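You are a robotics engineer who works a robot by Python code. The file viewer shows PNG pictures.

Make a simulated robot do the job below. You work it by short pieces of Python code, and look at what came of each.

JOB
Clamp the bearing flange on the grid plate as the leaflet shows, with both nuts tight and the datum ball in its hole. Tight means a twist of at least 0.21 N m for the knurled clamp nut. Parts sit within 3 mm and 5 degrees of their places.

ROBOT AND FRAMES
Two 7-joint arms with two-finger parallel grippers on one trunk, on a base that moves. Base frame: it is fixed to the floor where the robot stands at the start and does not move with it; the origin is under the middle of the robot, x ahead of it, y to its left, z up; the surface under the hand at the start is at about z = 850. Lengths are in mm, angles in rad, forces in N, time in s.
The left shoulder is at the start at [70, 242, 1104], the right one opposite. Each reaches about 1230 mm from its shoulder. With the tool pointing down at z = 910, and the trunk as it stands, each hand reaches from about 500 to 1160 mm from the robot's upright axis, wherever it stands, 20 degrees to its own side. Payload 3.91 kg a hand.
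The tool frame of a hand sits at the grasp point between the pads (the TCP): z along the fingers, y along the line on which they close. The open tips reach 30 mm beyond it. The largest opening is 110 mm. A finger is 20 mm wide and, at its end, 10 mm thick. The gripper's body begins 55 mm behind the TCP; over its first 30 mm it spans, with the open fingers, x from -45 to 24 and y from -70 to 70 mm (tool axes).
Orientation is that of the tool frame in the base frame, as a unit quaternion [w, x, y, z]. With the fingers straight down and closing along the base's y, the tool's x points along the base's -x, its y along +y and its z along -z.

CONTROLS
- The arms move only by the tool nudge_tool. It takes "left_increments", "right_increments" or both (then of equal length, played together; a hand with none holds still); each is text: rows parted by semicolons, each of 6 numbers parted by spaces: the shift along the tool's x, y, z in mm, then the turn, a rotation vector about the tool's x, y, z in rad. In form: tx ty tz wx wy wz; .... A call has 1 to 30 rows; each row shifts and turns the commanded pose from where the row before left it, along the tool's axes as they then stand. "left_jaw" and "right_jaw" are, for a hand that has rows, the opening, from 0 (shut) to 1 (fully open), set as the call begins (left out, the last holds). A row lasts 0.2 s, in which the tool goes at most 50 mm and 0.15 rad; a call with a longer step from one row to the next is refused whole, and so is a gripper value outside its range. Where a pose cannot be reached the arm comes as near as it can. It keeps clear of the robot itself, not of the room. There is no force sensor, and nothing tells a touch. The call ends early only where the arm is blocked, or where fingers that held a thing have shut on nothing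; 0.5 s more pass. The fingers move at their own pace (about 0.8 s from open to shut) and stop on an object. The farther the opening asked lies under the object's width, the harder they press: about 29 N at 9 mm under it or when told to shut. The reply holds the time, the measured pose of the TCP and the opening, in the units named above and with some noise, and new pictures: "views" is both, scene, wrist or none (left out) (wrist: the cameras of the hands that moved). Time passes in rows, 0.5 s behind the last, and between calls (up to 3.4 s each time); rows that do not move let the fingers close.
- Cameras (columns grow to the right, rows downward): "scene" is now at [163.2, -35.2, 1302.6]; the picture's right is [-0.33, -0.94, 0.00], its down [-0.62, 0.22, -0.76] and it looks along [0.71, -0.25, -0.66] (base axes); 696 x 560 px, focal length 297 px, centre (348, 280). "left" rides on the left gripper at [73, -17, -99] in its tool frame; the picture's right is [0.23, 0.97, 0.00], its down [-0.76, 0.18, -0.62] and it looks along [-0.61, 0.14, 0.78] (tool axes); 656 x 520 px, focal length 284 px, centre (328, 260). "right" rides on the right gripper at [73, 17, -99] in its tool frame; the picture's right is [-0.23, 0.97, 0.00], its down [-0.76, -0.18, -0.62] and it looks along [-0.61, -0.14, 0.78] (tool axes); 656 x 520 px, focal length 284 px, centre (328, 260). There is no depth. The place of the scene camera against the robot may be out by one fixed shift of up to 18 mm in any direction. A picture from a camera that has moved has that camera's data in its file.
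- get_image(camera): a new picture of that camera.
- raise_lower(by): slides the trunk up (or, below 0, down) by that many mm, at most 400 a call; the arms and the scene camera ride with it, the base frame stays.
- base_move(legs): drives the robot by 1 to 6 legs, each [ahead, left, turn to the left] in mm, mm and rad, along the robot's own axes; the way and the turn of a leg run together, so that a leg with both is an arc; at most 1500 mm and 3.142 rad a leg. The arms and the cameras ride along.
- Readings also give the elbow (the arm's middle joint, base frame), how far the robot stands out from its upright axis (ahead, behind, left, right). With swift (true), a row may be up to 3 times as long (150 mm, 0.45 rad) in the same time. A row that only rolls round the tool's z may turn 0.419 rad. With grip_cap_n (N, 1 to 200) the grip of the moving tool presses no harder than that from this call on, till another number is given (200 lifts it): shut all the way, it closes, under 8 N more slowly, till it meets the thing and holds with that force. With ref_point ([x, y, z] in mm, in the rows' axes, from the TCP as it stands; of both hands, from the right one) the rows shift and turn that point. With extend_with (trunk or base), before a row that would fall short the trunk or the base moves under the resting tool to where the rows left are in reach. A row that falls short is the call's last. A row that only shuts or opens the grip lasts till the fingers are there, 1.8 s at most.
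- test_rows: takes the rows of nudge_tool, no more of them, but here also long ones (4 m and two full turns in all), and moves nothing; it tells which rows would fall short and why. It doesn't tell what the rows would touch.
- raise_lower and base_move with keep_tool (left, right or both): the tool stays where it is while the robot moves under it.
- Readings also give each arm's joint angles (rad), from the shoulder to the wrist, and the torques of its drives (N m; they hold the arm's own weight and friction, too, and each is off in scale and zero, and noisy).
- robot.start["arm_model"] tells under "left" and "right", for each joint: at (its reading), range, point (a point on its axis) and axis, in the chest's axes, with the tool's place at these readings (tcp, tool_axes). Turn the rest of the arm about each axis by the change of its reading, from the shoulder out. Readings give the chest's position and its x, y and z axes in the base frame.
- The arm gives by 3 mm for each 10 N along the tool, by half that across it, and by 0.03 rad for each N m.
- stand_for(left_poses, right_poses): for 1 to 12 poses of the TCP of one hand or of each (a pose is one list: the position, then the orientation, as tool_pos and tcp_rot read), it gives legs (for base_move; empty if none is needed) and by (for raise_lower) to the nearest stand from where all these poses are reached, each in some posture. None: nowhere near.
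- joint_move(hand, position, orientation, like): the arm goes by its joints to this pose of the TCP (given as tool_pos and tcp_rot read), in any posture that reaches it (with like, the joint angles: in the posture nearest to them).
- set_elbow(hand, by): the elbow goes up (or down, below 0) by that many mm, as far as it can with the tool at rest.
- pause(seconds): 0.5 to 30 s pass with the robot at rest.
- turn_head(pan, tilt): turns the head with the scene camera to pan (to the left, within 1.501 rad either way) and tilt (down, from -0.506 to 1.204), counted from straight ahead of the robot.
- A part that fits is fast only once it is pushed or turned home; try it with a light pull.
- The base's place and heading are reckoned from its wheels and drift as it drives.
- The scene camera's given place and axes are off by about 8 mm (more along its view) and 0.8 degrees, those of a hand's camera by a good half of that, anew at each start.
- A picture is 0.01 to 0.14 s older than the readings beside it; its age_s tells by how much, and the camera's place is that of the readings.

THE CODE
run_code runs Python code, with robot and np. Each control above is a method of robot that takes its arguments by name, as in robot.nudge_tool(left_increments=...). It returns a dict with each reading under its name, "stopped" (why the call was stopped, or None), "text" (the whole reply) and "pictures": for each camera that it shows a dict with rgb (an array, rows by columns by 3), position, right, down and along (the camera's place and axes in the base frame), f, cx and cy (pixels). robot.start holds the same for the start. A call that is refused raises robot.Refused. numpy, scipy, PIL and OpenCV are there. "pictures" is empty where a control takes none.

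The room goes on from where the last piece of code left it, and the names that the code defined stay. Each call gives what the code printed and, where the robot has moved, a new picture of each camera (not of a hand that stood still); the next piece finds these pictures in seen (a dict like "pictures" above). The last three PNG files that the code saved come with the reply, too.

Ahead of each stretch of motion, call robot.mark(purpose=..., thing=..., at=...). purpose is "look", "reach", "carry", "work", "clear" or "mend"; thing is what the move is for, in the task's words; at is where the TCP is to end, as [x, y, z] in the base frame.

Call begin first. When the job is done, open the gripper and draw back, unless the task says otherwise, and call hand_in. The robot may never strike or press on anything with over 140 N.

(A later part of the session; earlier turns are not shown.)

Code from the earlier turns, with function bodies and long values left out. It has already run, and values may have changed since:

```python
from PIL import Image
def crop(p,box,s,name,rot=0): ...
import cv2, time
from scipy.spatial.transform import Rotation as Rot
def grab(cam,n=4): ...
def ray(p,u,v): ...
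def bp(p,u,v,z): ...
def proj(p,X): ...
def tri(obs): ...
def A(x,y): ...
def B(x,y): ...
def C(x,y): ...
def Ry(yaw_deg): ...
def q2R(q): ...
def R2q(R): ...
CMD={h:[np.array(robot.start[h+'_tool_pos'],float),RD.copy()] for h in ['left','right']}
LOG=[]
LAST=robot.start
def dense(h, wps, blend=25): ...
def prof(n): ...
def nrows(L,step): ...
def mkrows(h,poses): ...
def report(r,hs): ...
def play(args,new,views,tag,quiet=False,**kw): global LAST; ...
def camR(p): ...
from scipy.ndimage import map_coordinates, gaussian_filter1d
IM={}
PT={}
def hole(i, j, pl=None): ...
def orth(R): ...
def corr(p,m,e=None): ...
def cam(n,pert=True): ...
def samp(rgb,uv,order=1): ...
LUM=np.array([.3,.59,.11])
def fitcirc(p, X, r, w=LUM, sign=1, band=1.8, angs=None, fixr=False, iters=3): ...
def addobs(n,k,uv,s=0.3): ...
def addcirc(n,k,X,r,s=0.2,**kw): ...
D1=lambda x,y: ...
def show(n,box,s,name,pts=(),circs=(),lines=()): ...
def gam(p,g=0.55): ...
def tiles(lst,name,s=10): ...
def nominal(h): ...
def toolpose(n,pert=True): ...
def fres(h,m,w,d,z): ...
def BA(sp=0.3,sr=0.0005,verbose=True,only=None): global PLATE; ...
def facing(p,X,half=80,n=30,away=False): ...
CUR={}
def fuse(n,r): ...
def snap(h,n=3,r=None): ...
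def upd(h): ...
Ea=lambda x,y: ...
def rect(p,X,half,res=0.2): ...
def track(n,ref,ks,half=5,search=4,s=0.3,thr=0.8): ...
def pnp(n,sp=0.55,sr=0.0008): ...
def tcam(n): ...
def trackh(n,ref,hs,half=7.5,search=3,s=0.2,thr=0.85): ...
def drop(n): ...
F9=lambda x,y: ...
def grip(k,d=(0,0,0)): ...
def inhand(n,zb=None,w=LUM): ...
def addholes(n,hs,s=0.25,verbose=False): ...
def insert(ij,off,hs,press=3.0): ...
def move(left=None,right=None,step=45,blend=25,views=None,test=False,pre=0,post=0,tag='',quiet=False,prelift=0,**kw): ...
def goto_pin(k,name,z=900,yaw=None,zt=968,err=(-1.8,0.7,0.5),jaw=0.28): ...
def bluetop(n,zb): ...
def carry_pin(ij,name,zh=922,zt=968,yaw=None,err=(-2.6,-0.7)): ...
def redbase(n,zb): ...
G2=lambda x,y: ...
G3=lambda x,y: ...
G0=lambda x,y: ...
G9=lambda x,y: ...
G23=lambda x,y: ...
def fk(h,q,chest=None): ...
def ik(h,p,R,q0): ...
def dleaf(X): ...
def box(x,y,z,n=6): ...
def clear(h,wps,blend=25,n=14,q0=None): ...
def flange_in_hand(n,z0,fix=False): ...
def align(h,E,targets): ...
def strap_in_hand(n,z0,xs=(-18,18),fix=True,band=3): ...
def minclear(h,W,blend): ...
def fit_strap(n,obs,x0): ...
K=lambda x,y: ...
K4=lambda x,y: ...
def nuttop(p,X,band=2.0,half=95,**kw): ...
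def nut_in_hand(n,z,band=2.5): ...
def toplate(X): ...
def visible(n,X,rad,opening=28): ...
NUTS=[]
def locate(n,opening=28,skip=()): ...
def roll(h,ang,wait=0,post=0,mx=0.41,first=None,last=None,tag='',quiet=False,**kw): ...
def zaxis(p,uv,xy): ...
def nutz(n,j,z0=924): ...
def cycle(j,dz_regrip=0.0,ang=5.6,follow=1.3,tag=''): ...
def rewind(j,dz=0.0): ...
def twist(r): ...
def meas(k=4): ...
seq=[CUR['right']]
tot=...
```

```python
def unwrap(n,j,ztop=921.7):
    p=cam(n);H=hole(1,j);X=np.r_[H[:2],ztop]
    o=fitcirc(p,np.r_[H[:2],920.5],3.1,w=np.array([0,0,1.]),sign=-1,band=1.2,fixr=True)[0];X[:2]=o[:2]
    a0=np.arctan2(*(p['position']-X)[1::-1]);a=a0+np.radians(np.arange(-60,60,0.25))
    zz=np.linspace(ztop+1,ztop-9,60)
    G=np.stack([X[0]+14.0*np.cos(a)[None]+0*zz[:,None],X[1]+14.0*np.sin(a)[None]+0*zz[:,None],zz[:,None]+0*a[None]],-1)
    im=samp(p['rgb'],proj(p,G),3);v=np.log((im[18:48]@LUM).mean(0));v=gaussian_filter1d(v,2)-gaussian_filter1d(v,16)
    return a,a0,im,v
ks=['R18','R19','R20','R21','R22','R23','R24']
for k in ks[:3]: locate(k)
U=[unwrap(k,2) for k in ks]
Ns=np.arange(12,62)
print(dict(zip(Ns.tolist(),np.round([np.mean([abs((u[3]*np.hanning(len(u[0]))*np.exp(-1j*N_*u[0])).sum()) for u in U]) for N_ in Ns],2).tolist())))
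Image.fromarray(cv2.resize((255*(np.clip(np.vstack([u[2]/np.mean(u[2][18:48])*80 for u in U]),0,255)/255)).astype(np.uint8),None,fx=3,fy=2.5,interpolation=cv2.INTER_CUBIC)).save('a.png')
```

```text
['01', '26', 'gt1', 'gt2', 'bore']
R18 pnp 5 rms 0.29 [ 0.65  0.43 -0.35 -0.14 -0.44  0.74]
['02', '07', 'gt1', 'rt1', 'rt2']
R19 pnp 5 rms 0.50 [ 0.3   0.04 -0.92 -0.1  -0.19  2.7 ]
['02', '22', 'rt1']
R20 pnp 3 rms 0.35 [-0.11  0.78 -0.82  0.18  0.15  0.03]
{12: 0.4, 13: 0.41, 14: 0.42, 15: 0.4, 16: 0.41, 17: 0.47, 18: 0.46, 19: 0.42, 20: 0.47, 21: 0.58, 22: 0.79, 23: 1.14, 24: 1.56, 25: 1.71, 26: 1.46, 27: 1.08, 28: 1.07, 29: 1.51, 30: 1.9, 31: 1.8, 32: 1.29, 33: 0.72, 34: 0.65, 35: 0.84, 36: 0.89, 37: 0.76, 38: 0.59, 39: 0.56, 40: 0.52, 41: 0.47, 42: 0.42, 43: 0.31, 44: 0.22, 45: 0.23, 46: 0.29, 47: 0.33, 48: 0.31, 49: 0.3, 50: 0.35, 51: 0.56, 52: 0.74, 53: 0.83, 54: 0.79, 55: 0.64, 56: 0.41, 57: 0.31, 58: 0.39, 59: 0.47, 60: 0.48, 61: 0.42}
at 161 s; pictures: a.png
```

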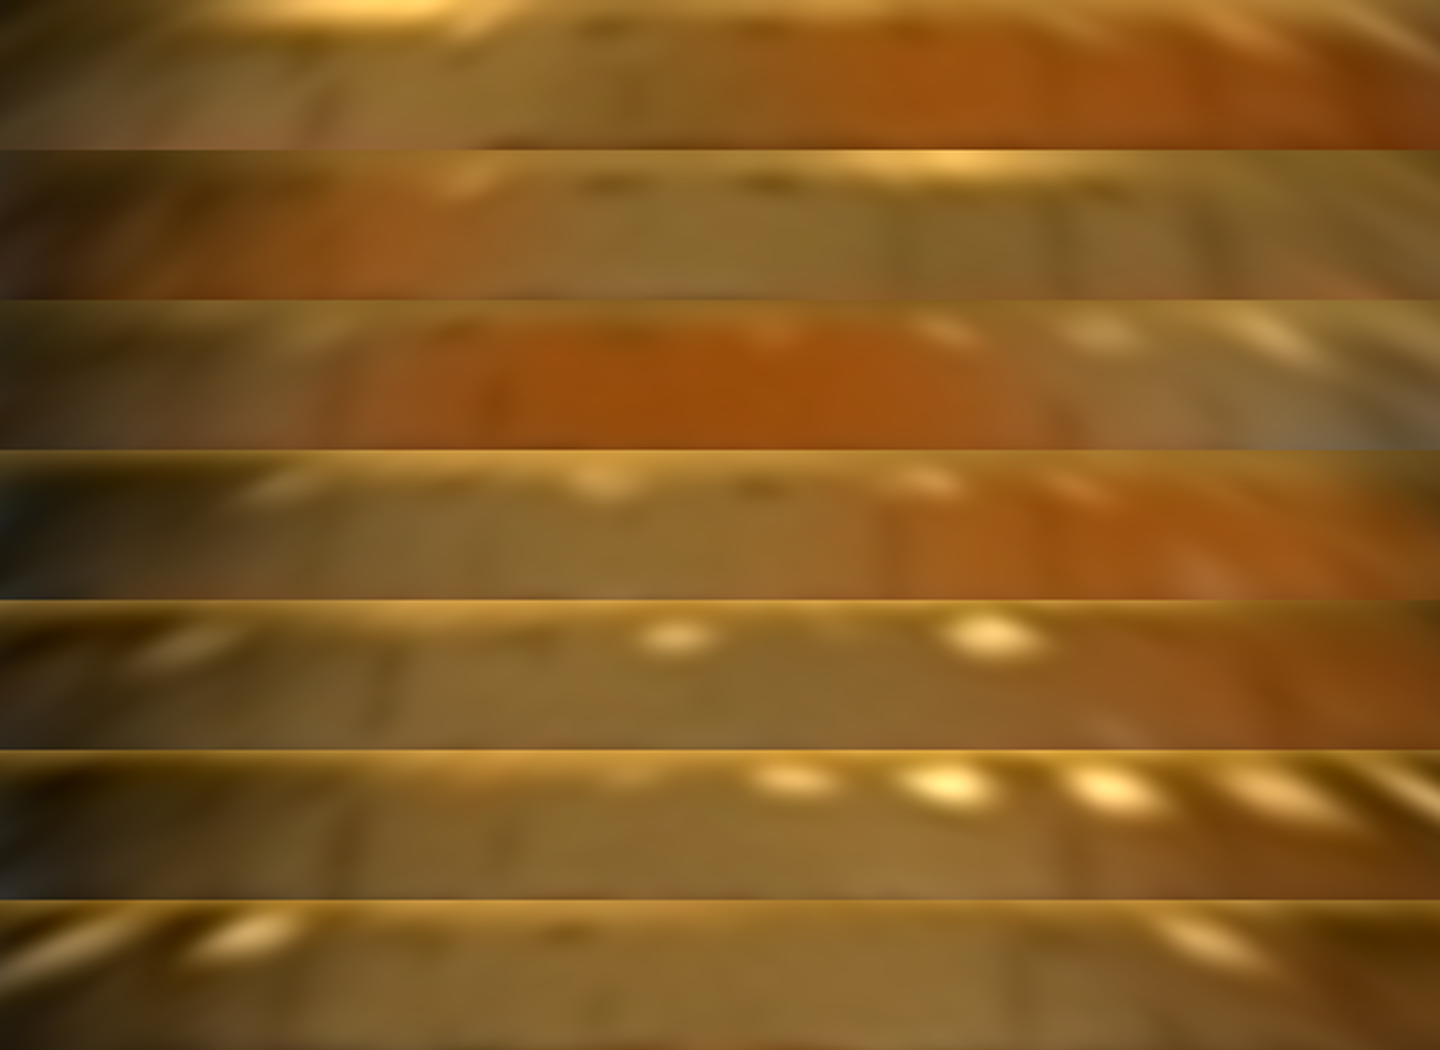

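```python
vals=[]
for i in range(6):
    r=roll('right',0.04,tag='tighten',quiet=True);tot+=0.04
    tw,lag=twist(r);vals.append(tw);print('t',r['t'],'twist %.2f lag %.1f'%(tw,lag),r['right_opening'],'q7 lag',round(tot-2.8-r['right_joint angles'][6],3),r['right_joint angles'])
print(np.mean(vals))
n=snap('right');locate(n)
```

```text
t 161.5 twist 0.14 lag 7.9 27.0 q7 lag 0.011 [1.7, 0.831, -1.663, 2.175, -1.508, 1.525, 1.229]
t 162.0 twist -0.14 lag 9.9 27.1 q7 lag 0.015 [1.7, 0.833, -1.662, 2.173, -1.506, 1.525, 1.265]
t 162.4 twist 0.08 lag 9.8 27.1 q7 lag 0.013 [1.698, 0.831, -1.662, 2.173, -1.506, 1.525, 1.307]
t 163.1 twist 0.10 lag 3.8 27.1 q7 lag 0.014 [1.723, 0.831, -1.681, 2.171, -1.492, 1.515, 1.346]
t 163.5 twist -0.02 lag 5.9 27.1 q7 lag 0.012 [1.721, 0.831, -1.681, 2.171, -1.492, 1.515, 1.388]
t 163.9 twist 0.05 lag 3.8 26.6 q7 lag 0.007 [1.723, 0.831, -1.682, 2.175, -1.499, 1.515, 1.433]
0.035000000000000024
R25 tool [ 621.04 -142.12  940.79] err [-3.57 -0.67  0.56] rot [-1.62 -3.06  3.59]
['gt2', 'bore', 'th1', 'th2', 'th3', 'th4', 'th6']
R25 pnp 7 rms 0.35 [ 0.69 -0.01 -0.11 -0.03 -0.21  1.56]
R25 tool [ 621.72 -142.24  940.66] err [-2.9  -0.79  0.43] rot [-1.65 -3.27  5.15]
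at 164 s; pictures: scene, right
```

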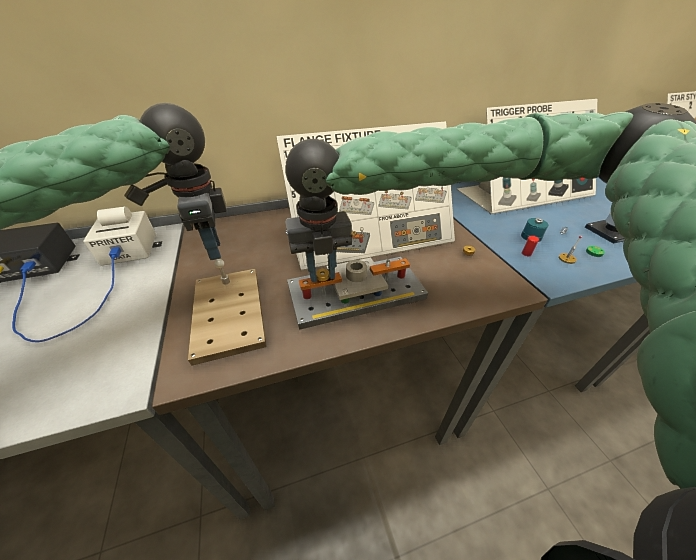

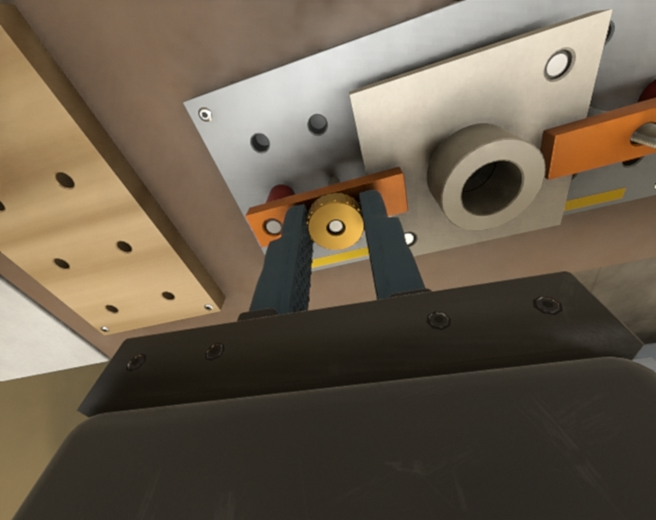

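```python
IM['R25'][1]['rgb']=grab('right',12)['rgb']
def phase(n,j):
    a,a0,im,v=unwrap(n,j);out=[]
    for rows in [(6,18),(22,50)]:
        w=np.log((im[rows[0]:rows[1]]@LUM).mean(0));w=gaussian_filter1d(w,2)-gaussian_filter1d(w,18)
        if rows[0]==6: w=np.maximum(w,0)**2
        else: w=np.minimum(w,0)**2
        w=w-gaussian_filter1d(w,26)
        z=(w*np.hanning(len(a))*np.exp(28j*(a-a0))).sum();out+=[np.degrees(np.angle(z))/28,np.degrees(np.angle(z*np.exp(28j*a0)))/28]
    print(n,'cam az %.1f'%np.degrees(a0),'bumps hand %.1f world %.1f | lines hand %.1f world %.1f'%tuple(out));return im
ks=['R19','R20','R21','R22','R23','R24','R25']
ims=[phase(k,2) for k in ks]
def strips(ims): Image.fromarray(cv2.resize(np.clip(np.vstack([u/np.mean(u[18:48])*80 for u in ims]),0,255).astype(np.uint8),None,fx=3,fy=2.5,interpolation=cv2.INTER_CUBIC)).save('a.png')
strips(ims)
tiles([(gam(IM[k][1],.8),(295,180,375,260)) for k in ['R24','R25']],'b.png',9)
for l in LOG[66:]: print(l['tag'],l['r']['t'],l['r']['right_joint torques'],l['r']['right_opening'])
```

```text
R19 cam az 146.6 bumps hand 4.8 world -2.9 | lines hand 2.3 world -5.4
R20 cam az 88.8 bumps hand 5.5 world 4.4 | lines hand -6.2 world 5.5
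R21 cam az 31.9 bumps hand 3.4 world -3.3 | lines hand 1.8 world -4.9
R22 cam az 14.8 bumps hand -3.5 world -1.6 | lines hand -2.1 world -0.2
R23 cam az 6.2 bumps hand 6.1 world -0.5 | lines hand 4.3 world -2.3
R24 cam az -2.0 bumps hand 0.1 world -1.9 | lines hand 1.4 world -0.6
R25 cam az -15.8 bumps hand 0.6 world -2.3 | lines hand 1.9 world -1.0
stroke 4 146.3 [31.42, -6.2, 20.1, -0.29, -1.34, -0.53, -0.34] 27.0
back 150.6 [29.34, -2.29, 19.23, -0.01, -1.27, -0.32, -0.43] 37.8
regrip 152.1 [31.11, -2.25, 17.59, -0.65, -1.47, -0.15, -0.15] 27.2
stroke 5 153.9 [29.81, -3.31, 16.95, 1.45, -0.41, -0.24, -0.51] 27.2
stroke 5 155.2 [32.99, -2.86, 18.38, -1.13, -1.28, -0.76, -0.34] 27.2
stroke 5 156.7 [32.71, -4.06, 19.37, 0.61, -0.98, -0.35, -0.04] 27.1
tighten 159.7 [30.05, -6.34, 18.06, -0.22, -0.91, -0.28, -0.31] 27.1
tighten 160.3 [30.89, -5.66, 19.86, -1.33, -0.66, -0.36, -0.12] 27.0
tighten 160.9 [29.82, -3.84, 17.82, -1.11, -1.03, -0.06, -0.16] 26.9
tighten 161.5 [29.05, -4.78, 16.59, -2.21, -1.49, -0.84, -0.26] 27.0
tighten 162.0 [28.14, -3.1, 18.64, -1.71, -1.29, -0.23, -0.54] 27.1
tighten 162.4 [29.92, -3.7, 17.06, -2.06, -1.41, -0.82, -0.32] 27.1
tighten 163.1 [28.59, -5.77, 17.54, 1.0, -0.93, -0.77, -0.3] 27.1
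tighten 163.5 [27.78, -6.67, 18.39, 0.19, -0.92, -0.77, -0.42] 27.1
tighten 163.9 [28.03, -5.98, 18.62, -0.31, -0.76, -0.92, -0.35] 26.6
at 164 s; pictures: a.png, b.png
```

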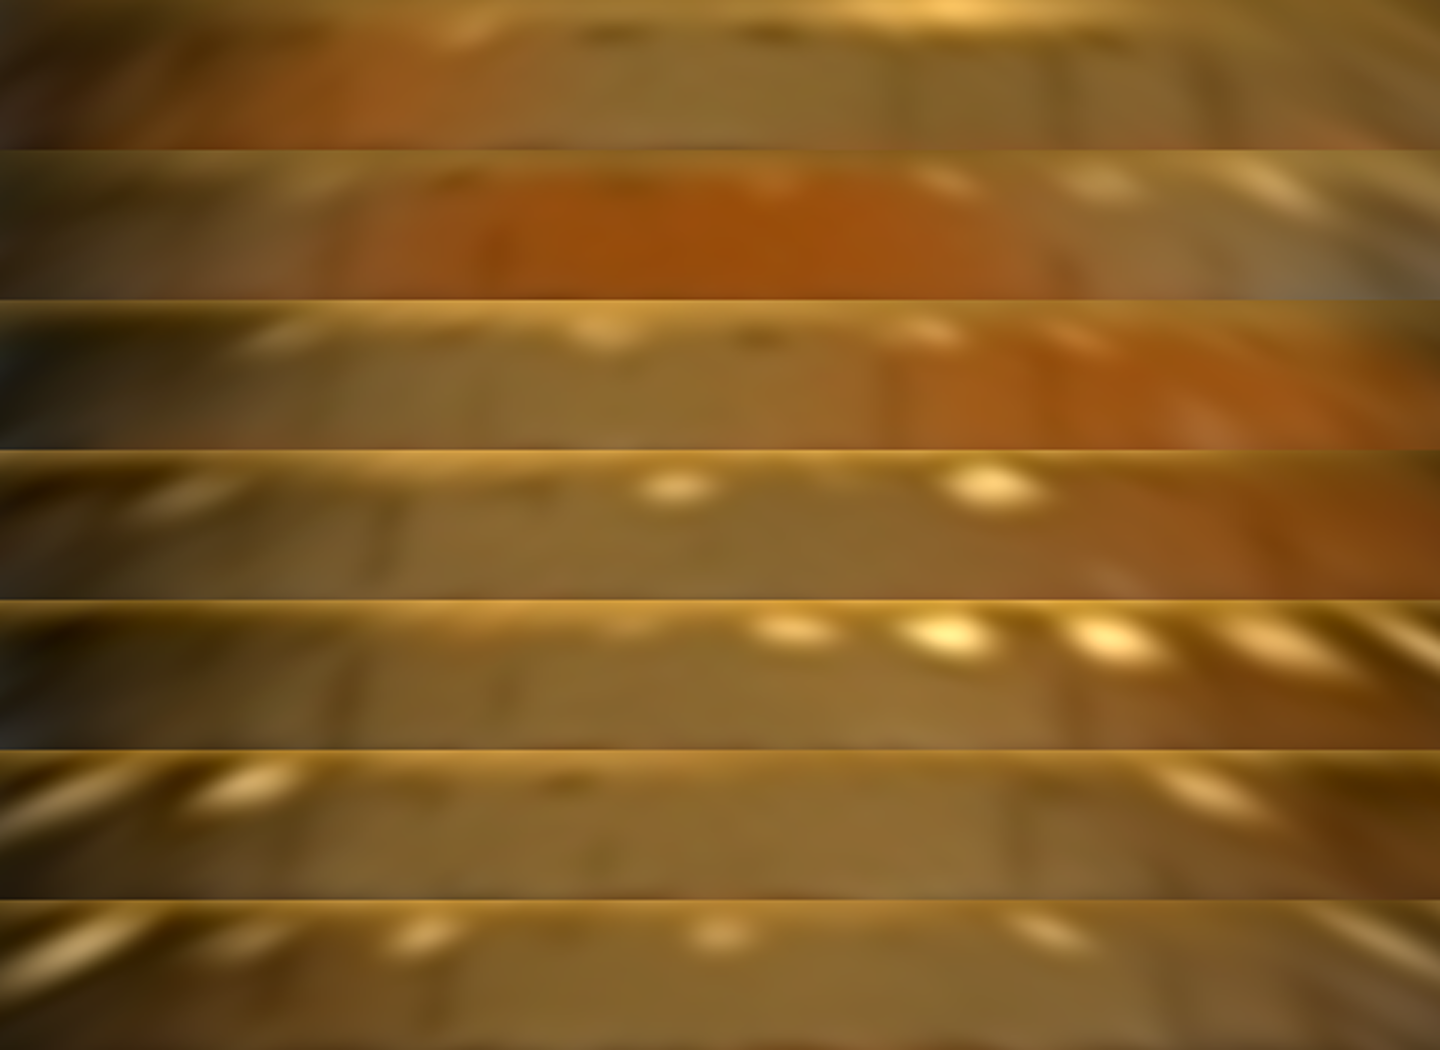

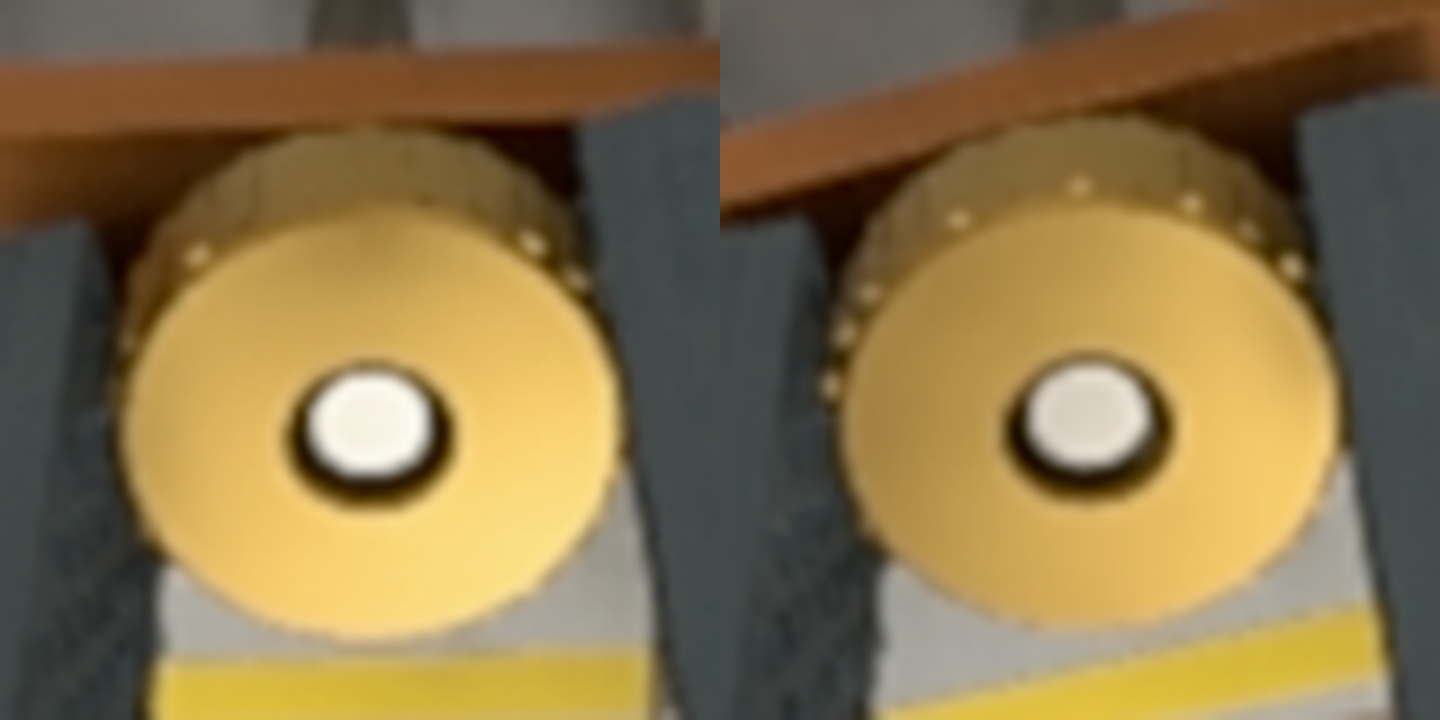

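```python
robot.mark(purpose='work',thing='first knurled clamp nut (light pull)',at=[622,-142,941])
z0=toolpose('R25')[0][2]
r=move(right=[(CMD['right'][0]+[0,0,7],None)],step=4,tag='pull nut1')
n=snap('right');p,R=locate(n);print('rose',p[2]-z0)
rr=robot.pause(seconds=0.5);print(rr['right_joint torques'],rr['right_tool_pos'])
n2=snap('right',r=rr);p,R=locate(n2);print('rose',p[2]-z0)
tiles([(gam(IM[k][1],.6),(285,175,385,260)) for k in ['R25',n,n2]],'b.png',5)
```

```text
# 81 pull nut1
t 164.6 right pos [ 621.  -142.4  943.7] err [-3.62 -0.95 -3.53] rot err mrad [-2.1  -1.9  -2.17] open 26.6 stopped None
   q [1.724, 0.831, -1.679, 2.178, -1.496, 1.518, 1.442] tau [38.14, -4.49, 24.99, 2.76, -0.54, -0.62, -0.57] elbow [458.5, -616.7, 1165.8] chest [12.2, -1.5, 1106.3]
R26 tool [ 621.04 -142.21  943.39] err [-3.58 -0.75 -3.84] rot [-2.29 -1.32 -2.03]
['gt2', 'bore', 'th1', 'th2', 'th3', 'th4', 'th6']
R26 pnp 7 rms 0.28 [ 0.5   0.14 -1.06 -0.4  -0.4  -0.56]
R26 tool [ 621.59 -142.06  942.3 ] err [-3.03 -0.61 -4.93] rot [-2.69 -1.72 -2.59]
rose 1.6395119514406815
[36.51, -4.89, 24.5, 0.36, -0.5, -0.58, -0.31] [621.0, -142.4, 943.9]
R27 tool [ 621.   -142.19  943.58] err [-3.62 -0.74 -3.65] rot [-2.44 -2.5  -1.75]
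['gt2', 'bore', 'th1', 'th2', 'th3', 'th4', 'th6']
R27 pnp 7 rms 0.29 [ 0.45  0.08 -0.93 -0.21 -0.31 -0.25]
R27 tool [ 621.48 -142.11  942.62] err [-3.14 -0.66 -4.61] rot [-2.65 -2.81 -2.  ]
rose 1.9583563270779223
at 165 s; pictures: scene, b.png
```

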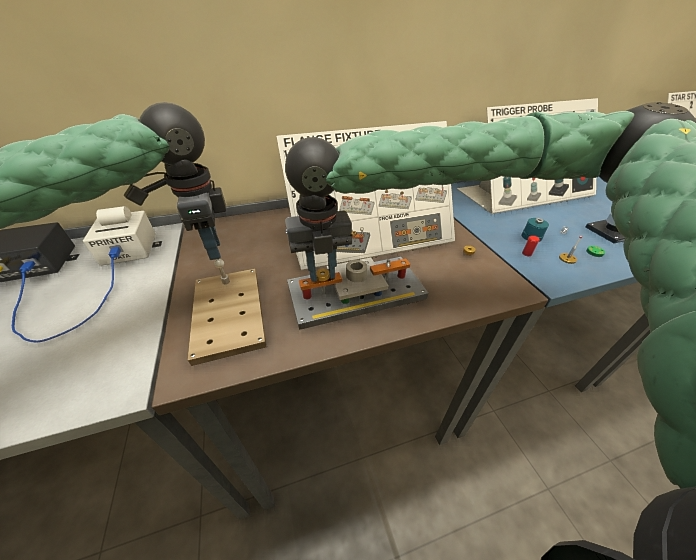

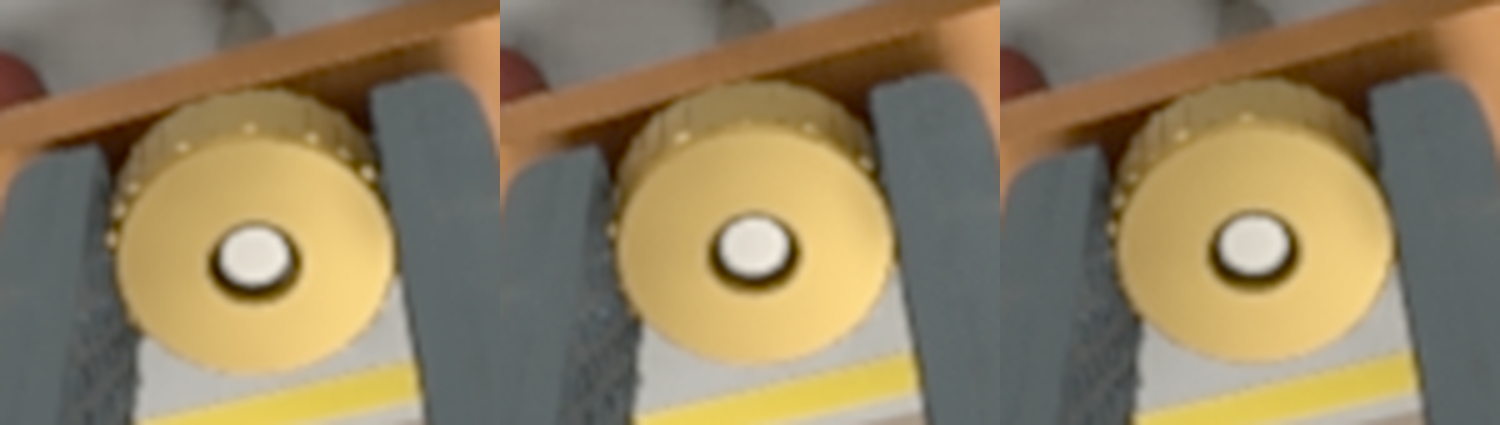

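```python
robot.mark(purpose='work',thing='first knurled clamp nut (final twist)',at=[622,-142,941])
r=roll('right',-0.9,wait=1,first=np.array([0,0,-7.5]),right_jaw=0.35,grip_cap_n=200,tag='back',quiet=True);tot-=0.9
n=snap('right');p,R=locate(n,38);d=(hole(1,2)-p)[:2];assert np.linalg.norm(d)<1.8;seq=[n]
r=move(right=[(CMD['right'][0]+np.r_[0.6*d,0.01],None)],post=2,right_jaw=0,tag='regrip');seq.append(snap('right'))
for a in [0.34,0.34]:
    r=roll('right',a,mx=0.35,tag='tighten',quiet=True);tot+=a
    tw,lag=twist(r);print('t',r['t'],'twist %.2f lag %.1f'%(tw,lag),r['right_opening'],'q7 lag',round(tot-2.8-r['right_joint angles'][6],3),r['right_joint torques']);seq.append(snap('right',6))
for k in seq[1:]: locate(k)
strips([phase(k,2) for k in ['R25']+seq])
tiles([(gam(IM[k][1],.6),(285,175,385,260)) for k in seq[1:]],'b.png',5)
```

```text
R28 tool [ 621.9  -142.18  939.99] err [-2.72 -0.73  0.26] rot [1.03 1.89 3.23]
['22', 'gt1', 'gt2', 'rt1', 'th2']
R28 pnp 5 rms 0.49 [ 0.41  0.01 -0.13  0.28  0.07 -0.14]
R28 tool [ 622.3  -142.14  939.86] err [-2.32 -0.69  0.13] rot [1.31 1.96 3.09]
# 83 regrip
t 167.9 right pos [ 621.7 -141.5  940.5] err [-2.48 -0.06  0.76] rot err mrad [1.84 0.78 5.43] open 26.7 stopped None
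   q [1.693, 0.833, -1.649, 2.173, -1.504, 1.531, 0.531] tau [30.92, -4.55, 18.24, 0.74, -1.05, -0.62, -0.24] elbow [461.4, -619.3, 1153.9] chest [10.5, -1.2, 1109.0]
R29 tool [ 621.65 -141.68  940.39] err [-2.53 -0.24  0.65] rot [1.22 2.07 4.49]
t 168.7 twist 0.26 lag 6.0 27.1 q7 lag 0.009 [31.41, -3.71, 19.23, -1.99, -1.18, -0.6, -0.14]
R30 tool [ 622.3  -142.02  940.54] err [-1.88 -0.58  0.8 ] rot [ 3.04 -1.82  5.67]
t 169.3 twist 0.12 lag 9.9 27.1 q7 lag 0.012 [31.34, -3.5, 17.62, 0.85, -0.68, -0.43, -0.28]
R31 tool [ 621.71 -141.9   940.71] err [-2.47 -0.45  0.97] rot [ 3.07 -3.32  8.29]
['22', 'gt1', 'gt2', 'rt1', 'th2']
R29 pnp 5 rms 0.44 [ 0.41  0.02 -0.01  0.27  0.13  0.03]
['27', 'gt2', 'bore', 'rt1', 'th2', 'th4']
R30 pnp 6 rms 0.37 [-0.21  0.14 -0.07 -0.62  0.06 -0.24]
['gt2', 'bore', 'rt1', 'th1', 'th2', 'th4', 'th6']
R31 pnp 7 rms 0.38 [ 0.37 -0.19  0.04 -0.33 -0.15 -0.19]
R31 tool [ 622.1  -142.1   940.74] err [-2.08 -0.66  1.  ] rot [ 2.74 -3.47  8.1 ]
R25 cam az -15.8 bumps hand 0.6 world -2.3 | lines hand 1.9 world -1.0
R28 cam az 35.1 bumps hand 1.0 world -2.5 | lines hand 1.4 world -2.1
R29 cam az 35.5 bumps hand 0.9 world -2.2 | lines hand 0.2 world -2.9
R30 cam az 16.2 bumps hand 5.8 world -3.7 | lines hand -5.7 world -2.3
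R31 cam az -3.2 bumps hand -1.6 world -4.8 | lines hand 0.1 world -3.1
at 169 s; pictures: scene, right, a.png, b.png
```

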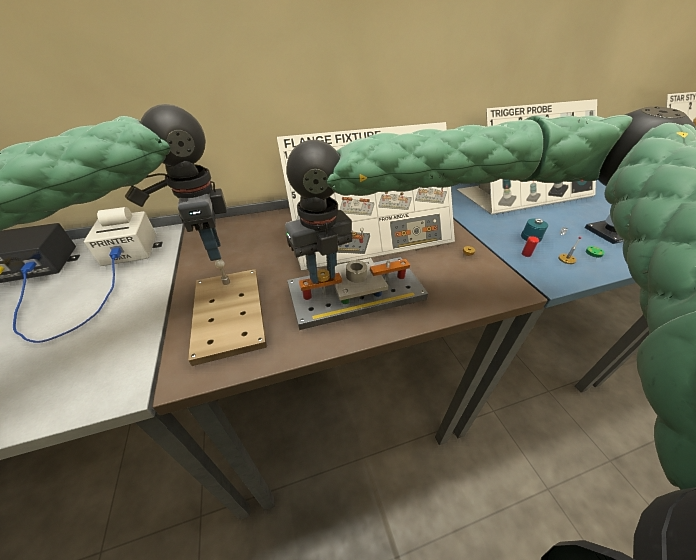

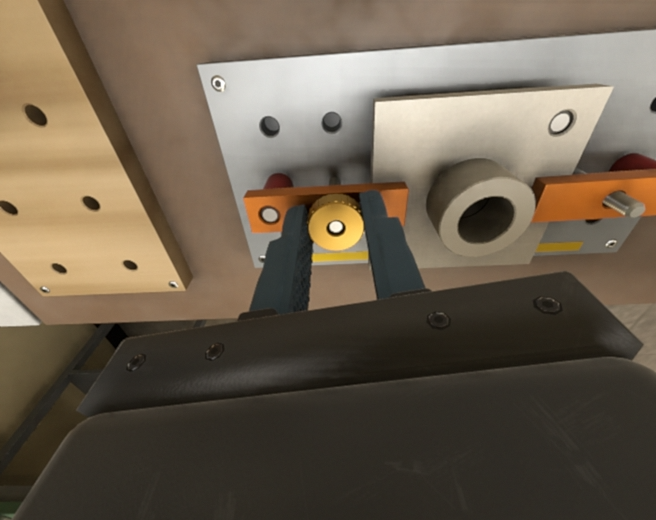

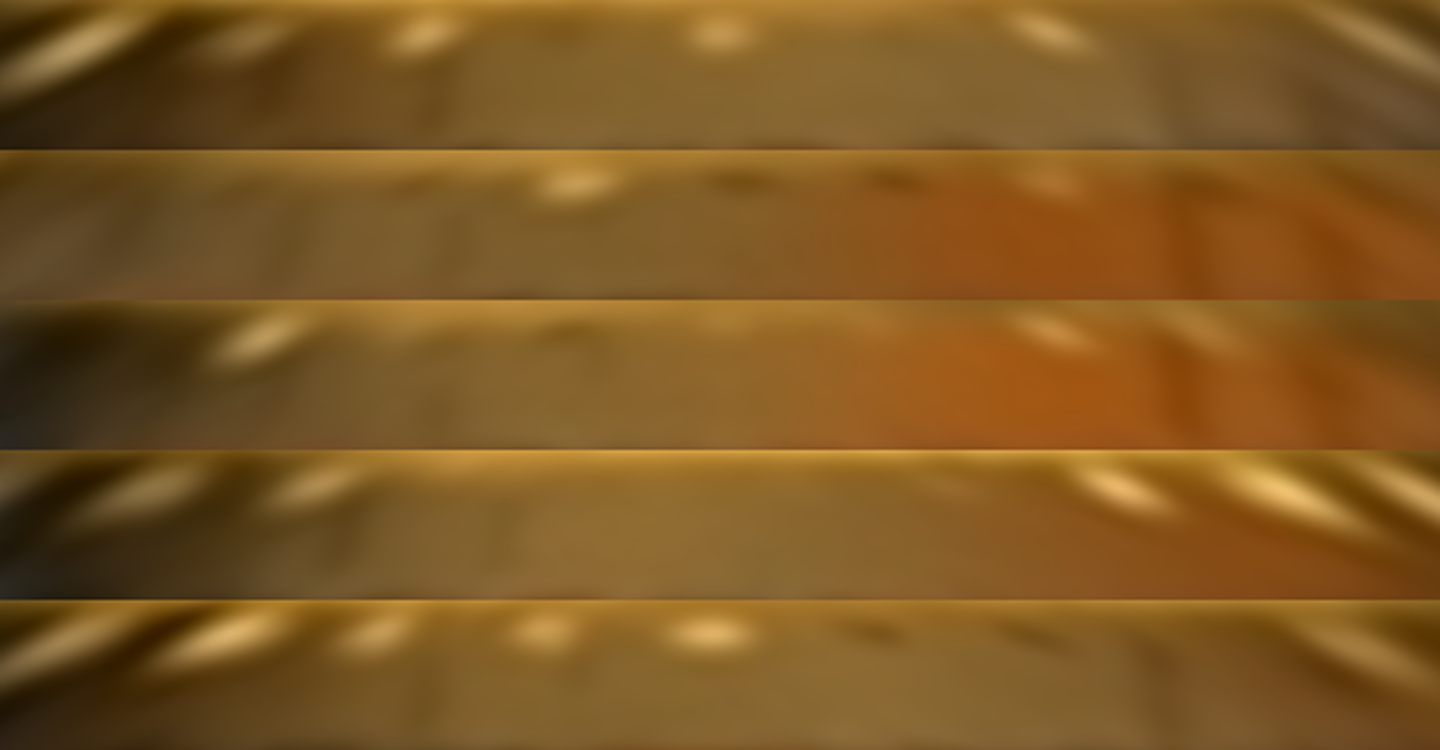

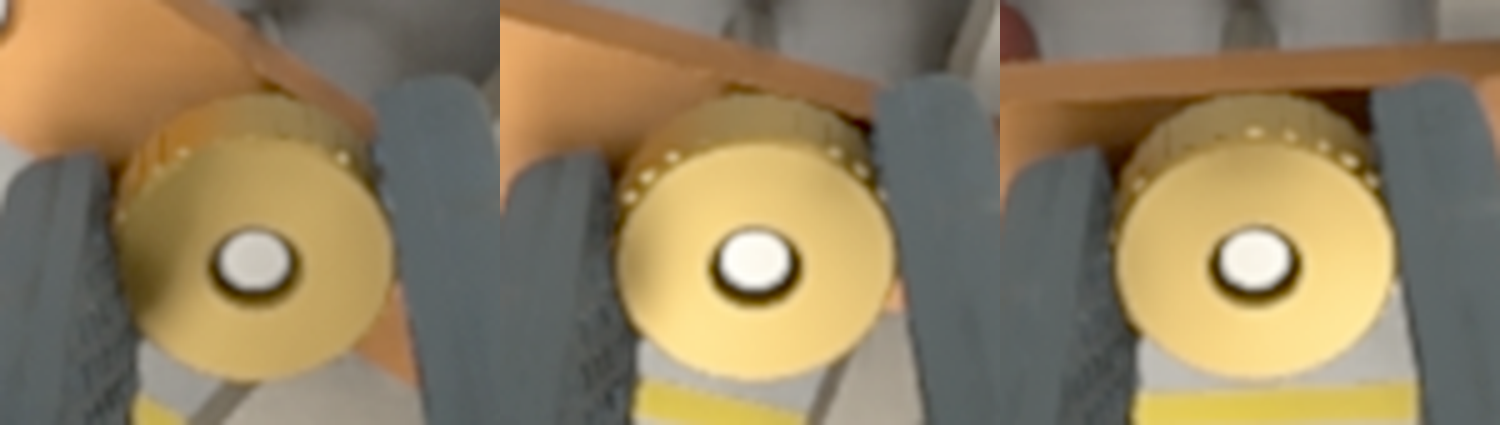

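```python
from PIL import Image
for c in ['scene','left','right']:
    g=grab(c,3)
    Image.fromarray(np.clip(g['rgb'],0,255).astype(np.uint8)).resize((g['rgb'].shape[1]*2,g['rgb'].shape[0]*2),Image.LANCZOS).save('now_%s.png'%c)
import os
print(sorted(os.listdir('.'))[:200])
```

```text
['.link', '.mark', '.new', '.shown', 'a.png', 'b.png', 'c.png', 'now.json', 'now_left.png', 'now_right.png', 'now_scene.png', 'pics', 'printed.txt']
at 169 s; pictures: now_scene.png, now_left.png, now_right.png
```

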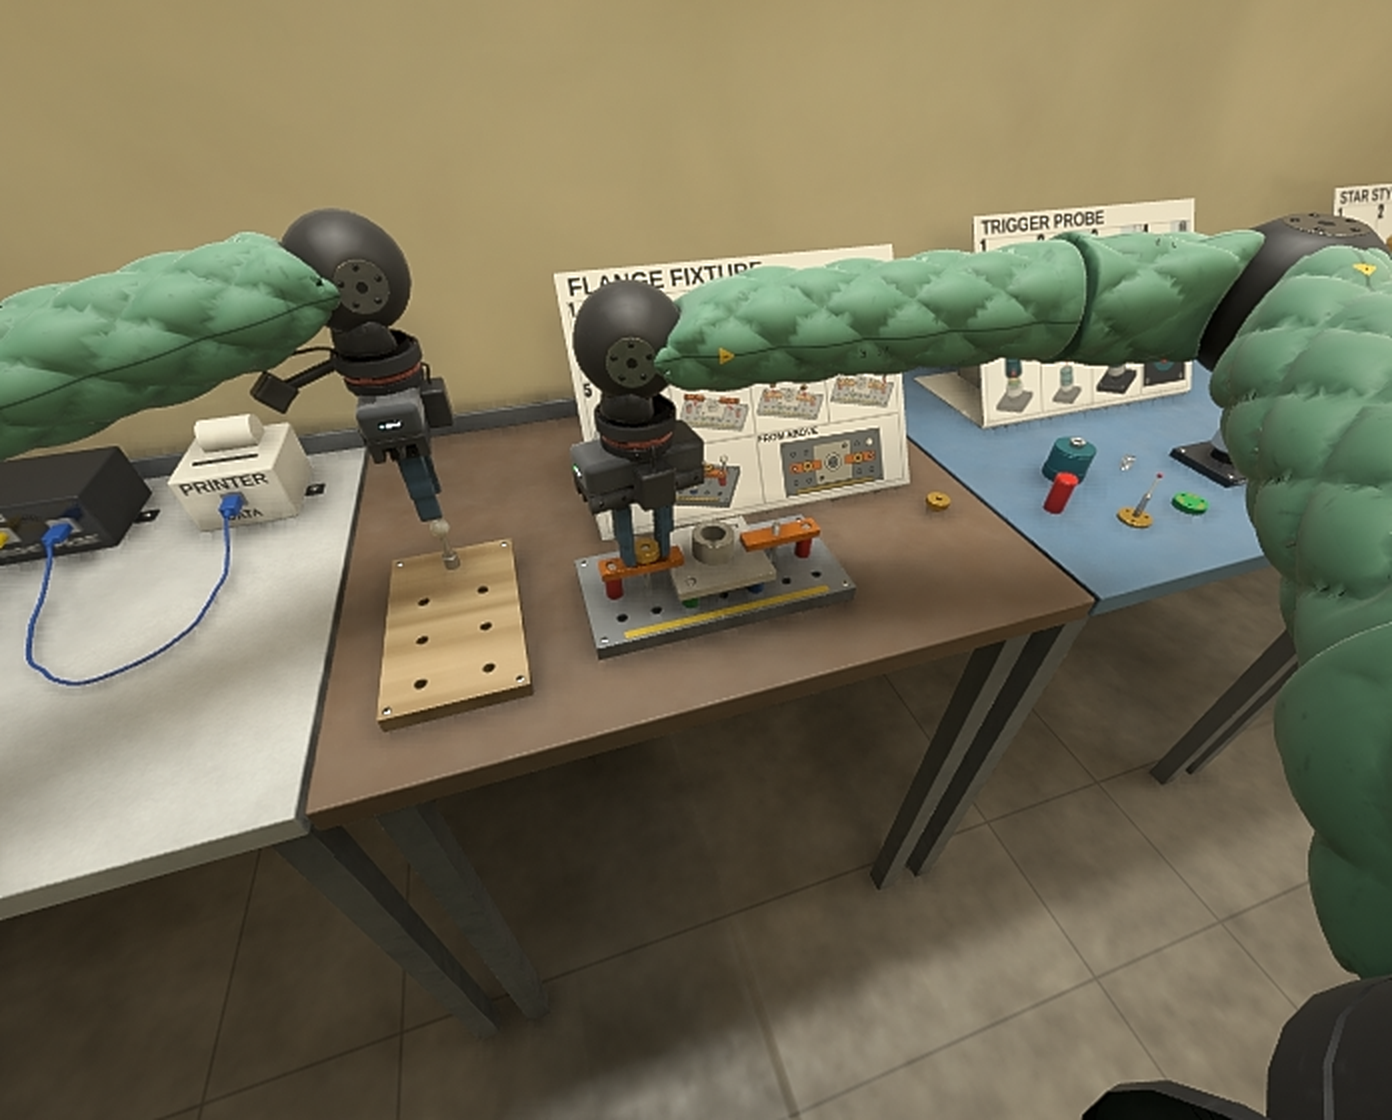

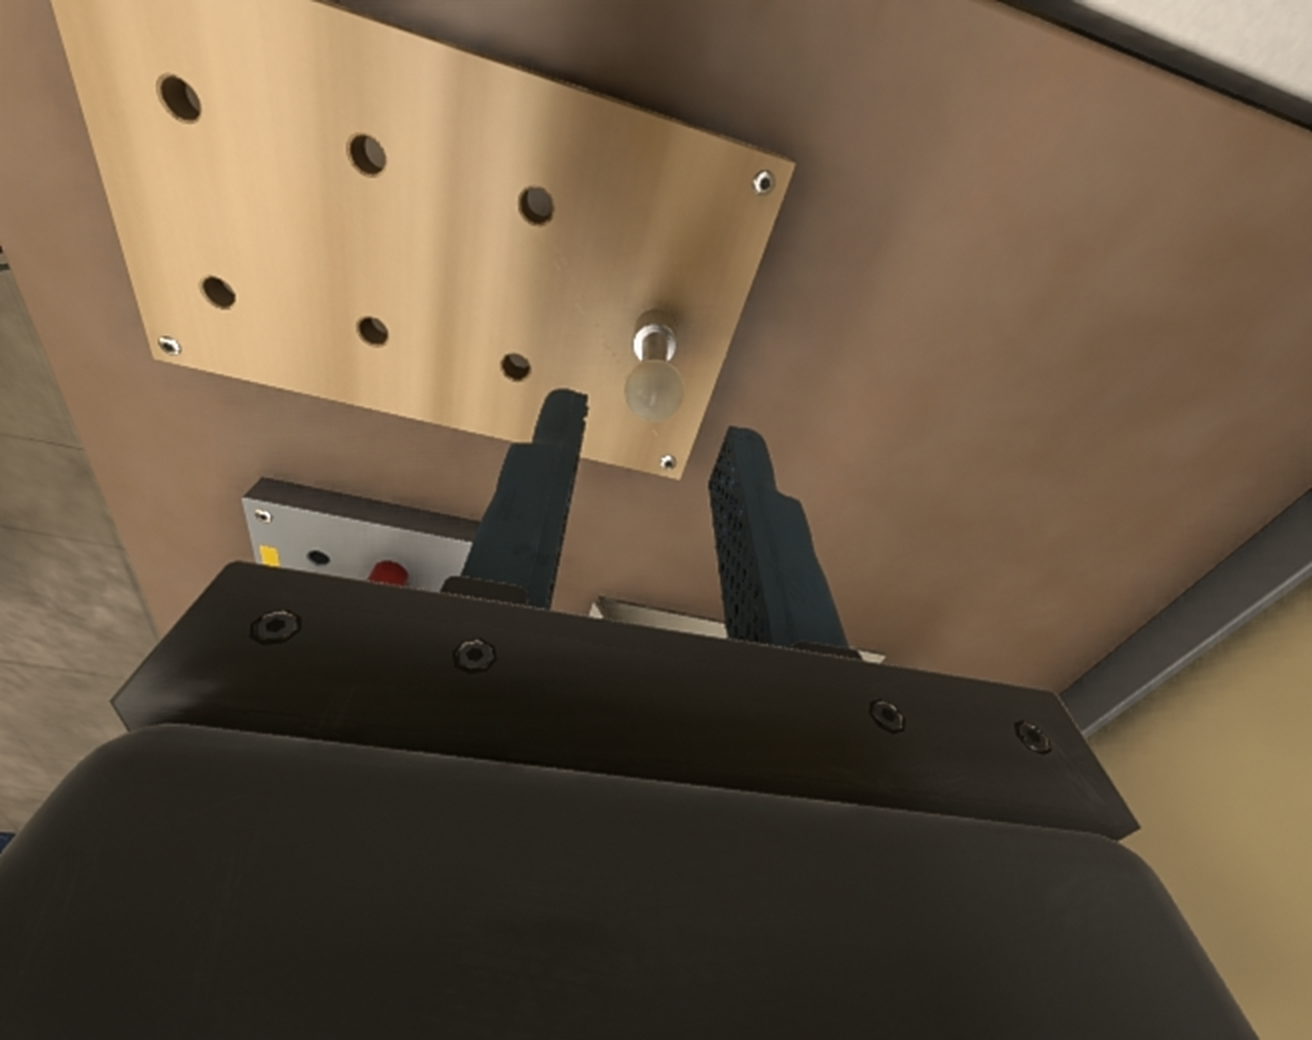

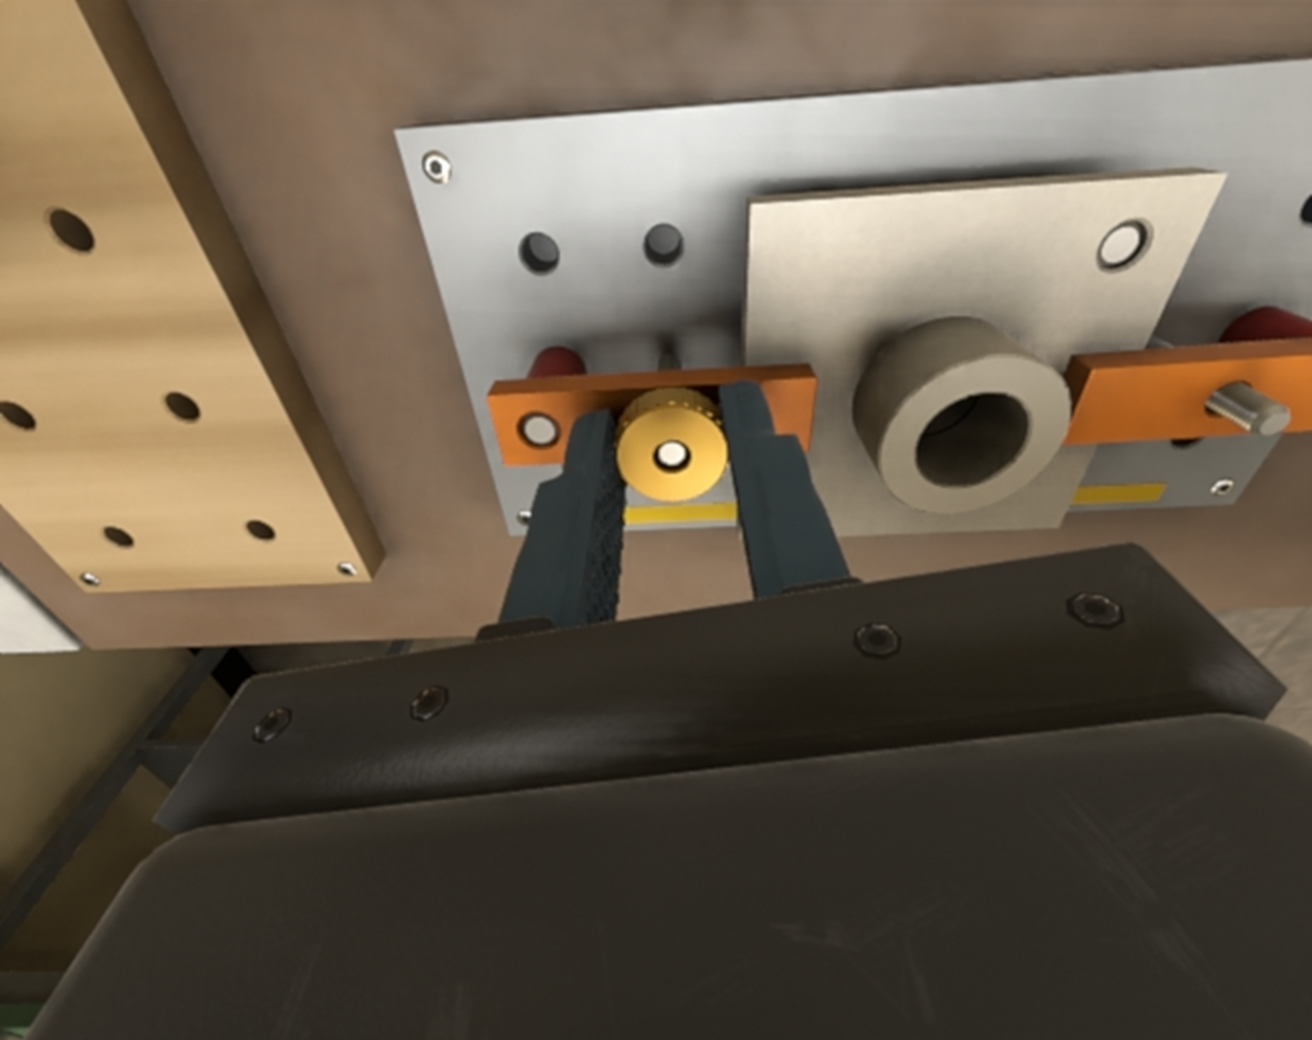

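```python
def yawof(R): return np.degrees(np.arctan2(-R[1,0],-R[0,0]))
for i,l in enumerate(LOG):
    if i>=len(LOG)-32:
        r=l['r'];print(i,l['tag'],l['cmd']['right'][0],'%.1f'%yawof(l['cmd']['right'][1]),r['right_tool_pos'] if 'right_tool_pos' in r else None,r['right_opening'],'q7 %.2f'%r['right_joint angles'][6] if 'right_joint angles' in r else '')
print([k for k in LAST])
c=CMD['right'][0];N=PT['nut2']
W=[([c[0],c[1],985],-155),([618,-300,1000],-85),([N[0]+2.5,N[1]+0.8,985],-2),([N[0]+2.5,N[1]+0.8,915],11)]
print(minclear('right',W,30))
r=move(right=W,step=48,blend=30,pre=1,test=True)
```

```text
54 nut1 on stud [ 624.91 -141.84  949.  ] 57.2 [621.3, -142.0, 951.0] 27.2 q7 -2.80
55 nut1 lower [ 624.71 -141.94  944.  ] 57.2 [621.9, -140.3, 945.8] 27.2 q7 -2.81
56 nut1 lower [ 624.71 -141.94  941.  ] 57.2 [621.9, -140.3, 945.8] 27.2 q7 -2.81
57 stroke 1 [ 624.71 -141.94  941.  ] 96.4 [621.9, -142.3, 943.7] 27.2 q7 2.79
58 back 1 [ 624.71 -141.94  943.1 ] 57.2 [620.9, -142.4, 944.4] 39.2 q7 -2.81
59 regrip [ 624.61 -141.44  943.1 ] 57.2 [621.6, -142.0, 943.8] 27.2 q7 -2.80
60 stroke 2 [ 624.61 -141.44  941.5 ] 96.4 [622.4, -141.4, 942.6] 27.1 q7 2.79
61 back 3 [ 624.61 -141.44  942.5 ] 57.2 [621.8, -140.6, 944.2] 38.1 q7 -2.81
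62 regrip 3 [ 624.4  -141.34  942.51] 57.2 [621.6, -140.2, 944.7] 26.8 q7 -2.80
63 stroke 3 [ 624.4  -141.34  941.21] 96.4 [622.0, -141.5, 942.7] 26.8 q7 2.79
64 back 4 [ 624.4  -141.34  941.51] 57.2 [621.8, -141.8, 943.0] 38.0 q7 -2.80
65 regrip 4 [ 624.67 -141.36  941.52] 57.2 [621.7, -140.3, 943.6] 27.1 q7 -2.80
66 stroke 4 [ 624.67 -141.36  940.42] 96.4 [621.4, -141.6, 940.2] 27.0 q7 2.79
67 back [ 624.67 -141.36  940.82] 57.2 [621.5, -142.5, 942.8] 37.8 q7 -2.80
68 regrip [ 624.62 -141.45  940.83] 57.2 [621.5, -142.8, 942.7] 27.2 q7 -2.81
69 stroke 5 [ 624.62 -141.45  940.23] -23.0 [621.4, -142.8, 942.4] 27.2 q7 -1.40
70 stroke 5 [ 624.62 -141.45  940.23] -80.3 [622.4, -143.1, 941.9] 27.2 q7 -0.40
71 stroke 5 [ 624.62 -141.45  940.23] -137.6 [622.0, -141.0, 940.6] 27.1 q7 0.59
72 tighten [ 624.62 -141.45  940.23] -154.8 [621.0, -142.6, 940.4] 27.1 q7 0.89
73 tighten [ 624.62 -141.45  940.23] -163.4 [622.4, -142.1, 941.3] 27.0 q7 1.04
74 tighten [ 624.62 -141.45  940.23] -172.0 [622.3, -142.2, 941.5] 26.9 q7 1.19
75 tighten [ 624.62 -141.45  940.23] -174.3 [622.0, -142.1, 941.5] 27.0 q7 1.23
76 tighten [ 624.62 -141.45  940.23] -176.6 [622.2, -142.1, 941.5] 27.1 q7 1.26
77 tighten [ 624.62 -141.45  940.23] -178.8 [622.0, -142.2, 941.4] 27.1 q7 1.31
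78 tighten [ 624.62 -141.45  940.23] 178.9 [622.6, -142.2, 941.4] 27.1 q7 1.35
79 tighten [ 624.62 -141.45  940.23] 176.6 [622.2, -142.2, 941.3] 27.1 q7 1.39
80 tighten [ 624.62 -141.45  940.23] 174.3 [621.5, -141.9, 941.3] 26.6 q7 1.43
81 pull nut1 [ 624.62 -141.45  947.23] 174.3 [621.0, -142.4, 943.7] 26.6 q7 1.44
82 back [ 624.62 -141.45  939.73] -134.2 [621.9, -142.0, 940.1] 38.7 q7 0.53
83 regrip [ 624.18 -141.44  939.74] -134.2 [621.7, -141.5, 940.5] 26.7 q7 0.53
84 tighten [ 624.18 -141.44  939.74] -153.6 [621.7, -141.9, 940.2] 27.1 q7 0.87
85 tighten [ 624.18 -141.44  939.74] -173.1 [621.7, -142.0, 940.4] 27.1 q7 1.21
['stopped', 'text', 't', 'left_tool_pos', 'left_tcp_rot', 'left_opening', 'left_joint angles', 'left_joint torques', 'left_elbow', 'right_tool_pos', 'right_tcp_rot', 'right_opening', 'right_joint angles', 'right_joint torques', 'right_elbow', "right joints allow a turn about the tool's z of", 'trunk travel left (down, up)', 'robot x, y, heading', 'stands out', 'chest position', 'chest axes', 'head pan, tilt', 'pictures']
60.26425578595283
26 every row is in reach
at 169 s; pictures: scene
```

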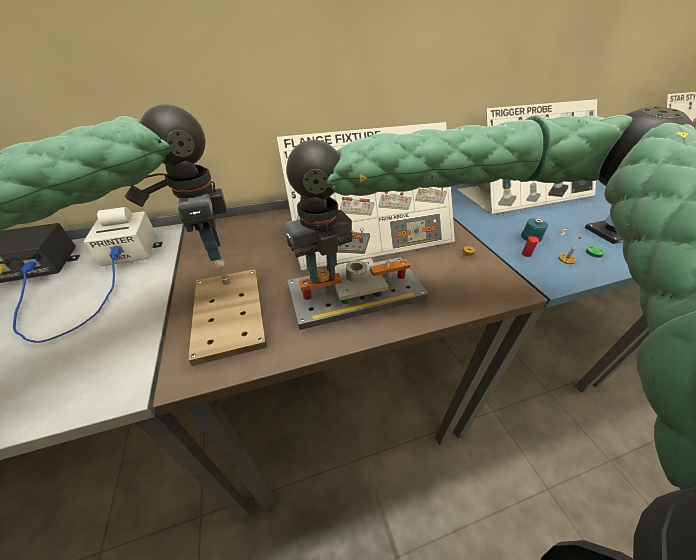

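```python
NUTS.append((hole(1,2)[0],hole(1,2)[1],922.0))
c=CMD['right'][0];N=PT['nut2']
W=[([c[0],c[1],975],None),([618,-290,990],-85),([N[0]+2.5,N[1]+0.8,970],0),([N[0]+2.5,N[1]+0.8,915],11)]
print(minclear('right',W,25))
r=move(right=W,step=48,blend=16,pre=2,test=True)
assert 'every row' in r['text']
robot.mark(purpose='reach',thing='second knurled clamp nut',at=[654,-539,883])
r=move(right=W,step=48,blend=16,pre=2,right_jaw=0.42,tag='to nut2')
n=snap('right');p,R=toolpose(n);print(r['right_joint angles'])
show(n,(228,100,428,300),4,'a.png',circs=[(N,14.15),(N,4.1)])
```

```text
60.26425578595277
27 every row is in reach
# 86 to nut2
t 175.5 right pos [ 654.3 -540.6  914. ] err [-2.68 -2.39 -1.  ] rot err mrad [-0.38  3.98  4.36] open 46.0 stopped None
   q [1.627, 1.391, -1.627, 1.946, -1.566, 1.566, -2.782] tau [17.15, -4.64, 19.96, 1.92, -1.09, -0.36, -0.29] elbow [204.8, -767.9, 1116.3] chest [9.7, -3.6, 1109.0]
R32 tool [ 654.63 -540.79  914.64] err [-2.35 -2.58 -0.36] rot [0.19 4.73 2.76]
[1.627, 1.391, -1.627, 1.946, -1.566, 1.566, -2.782]
at 175 s; pictures: scene, right, a.png
```

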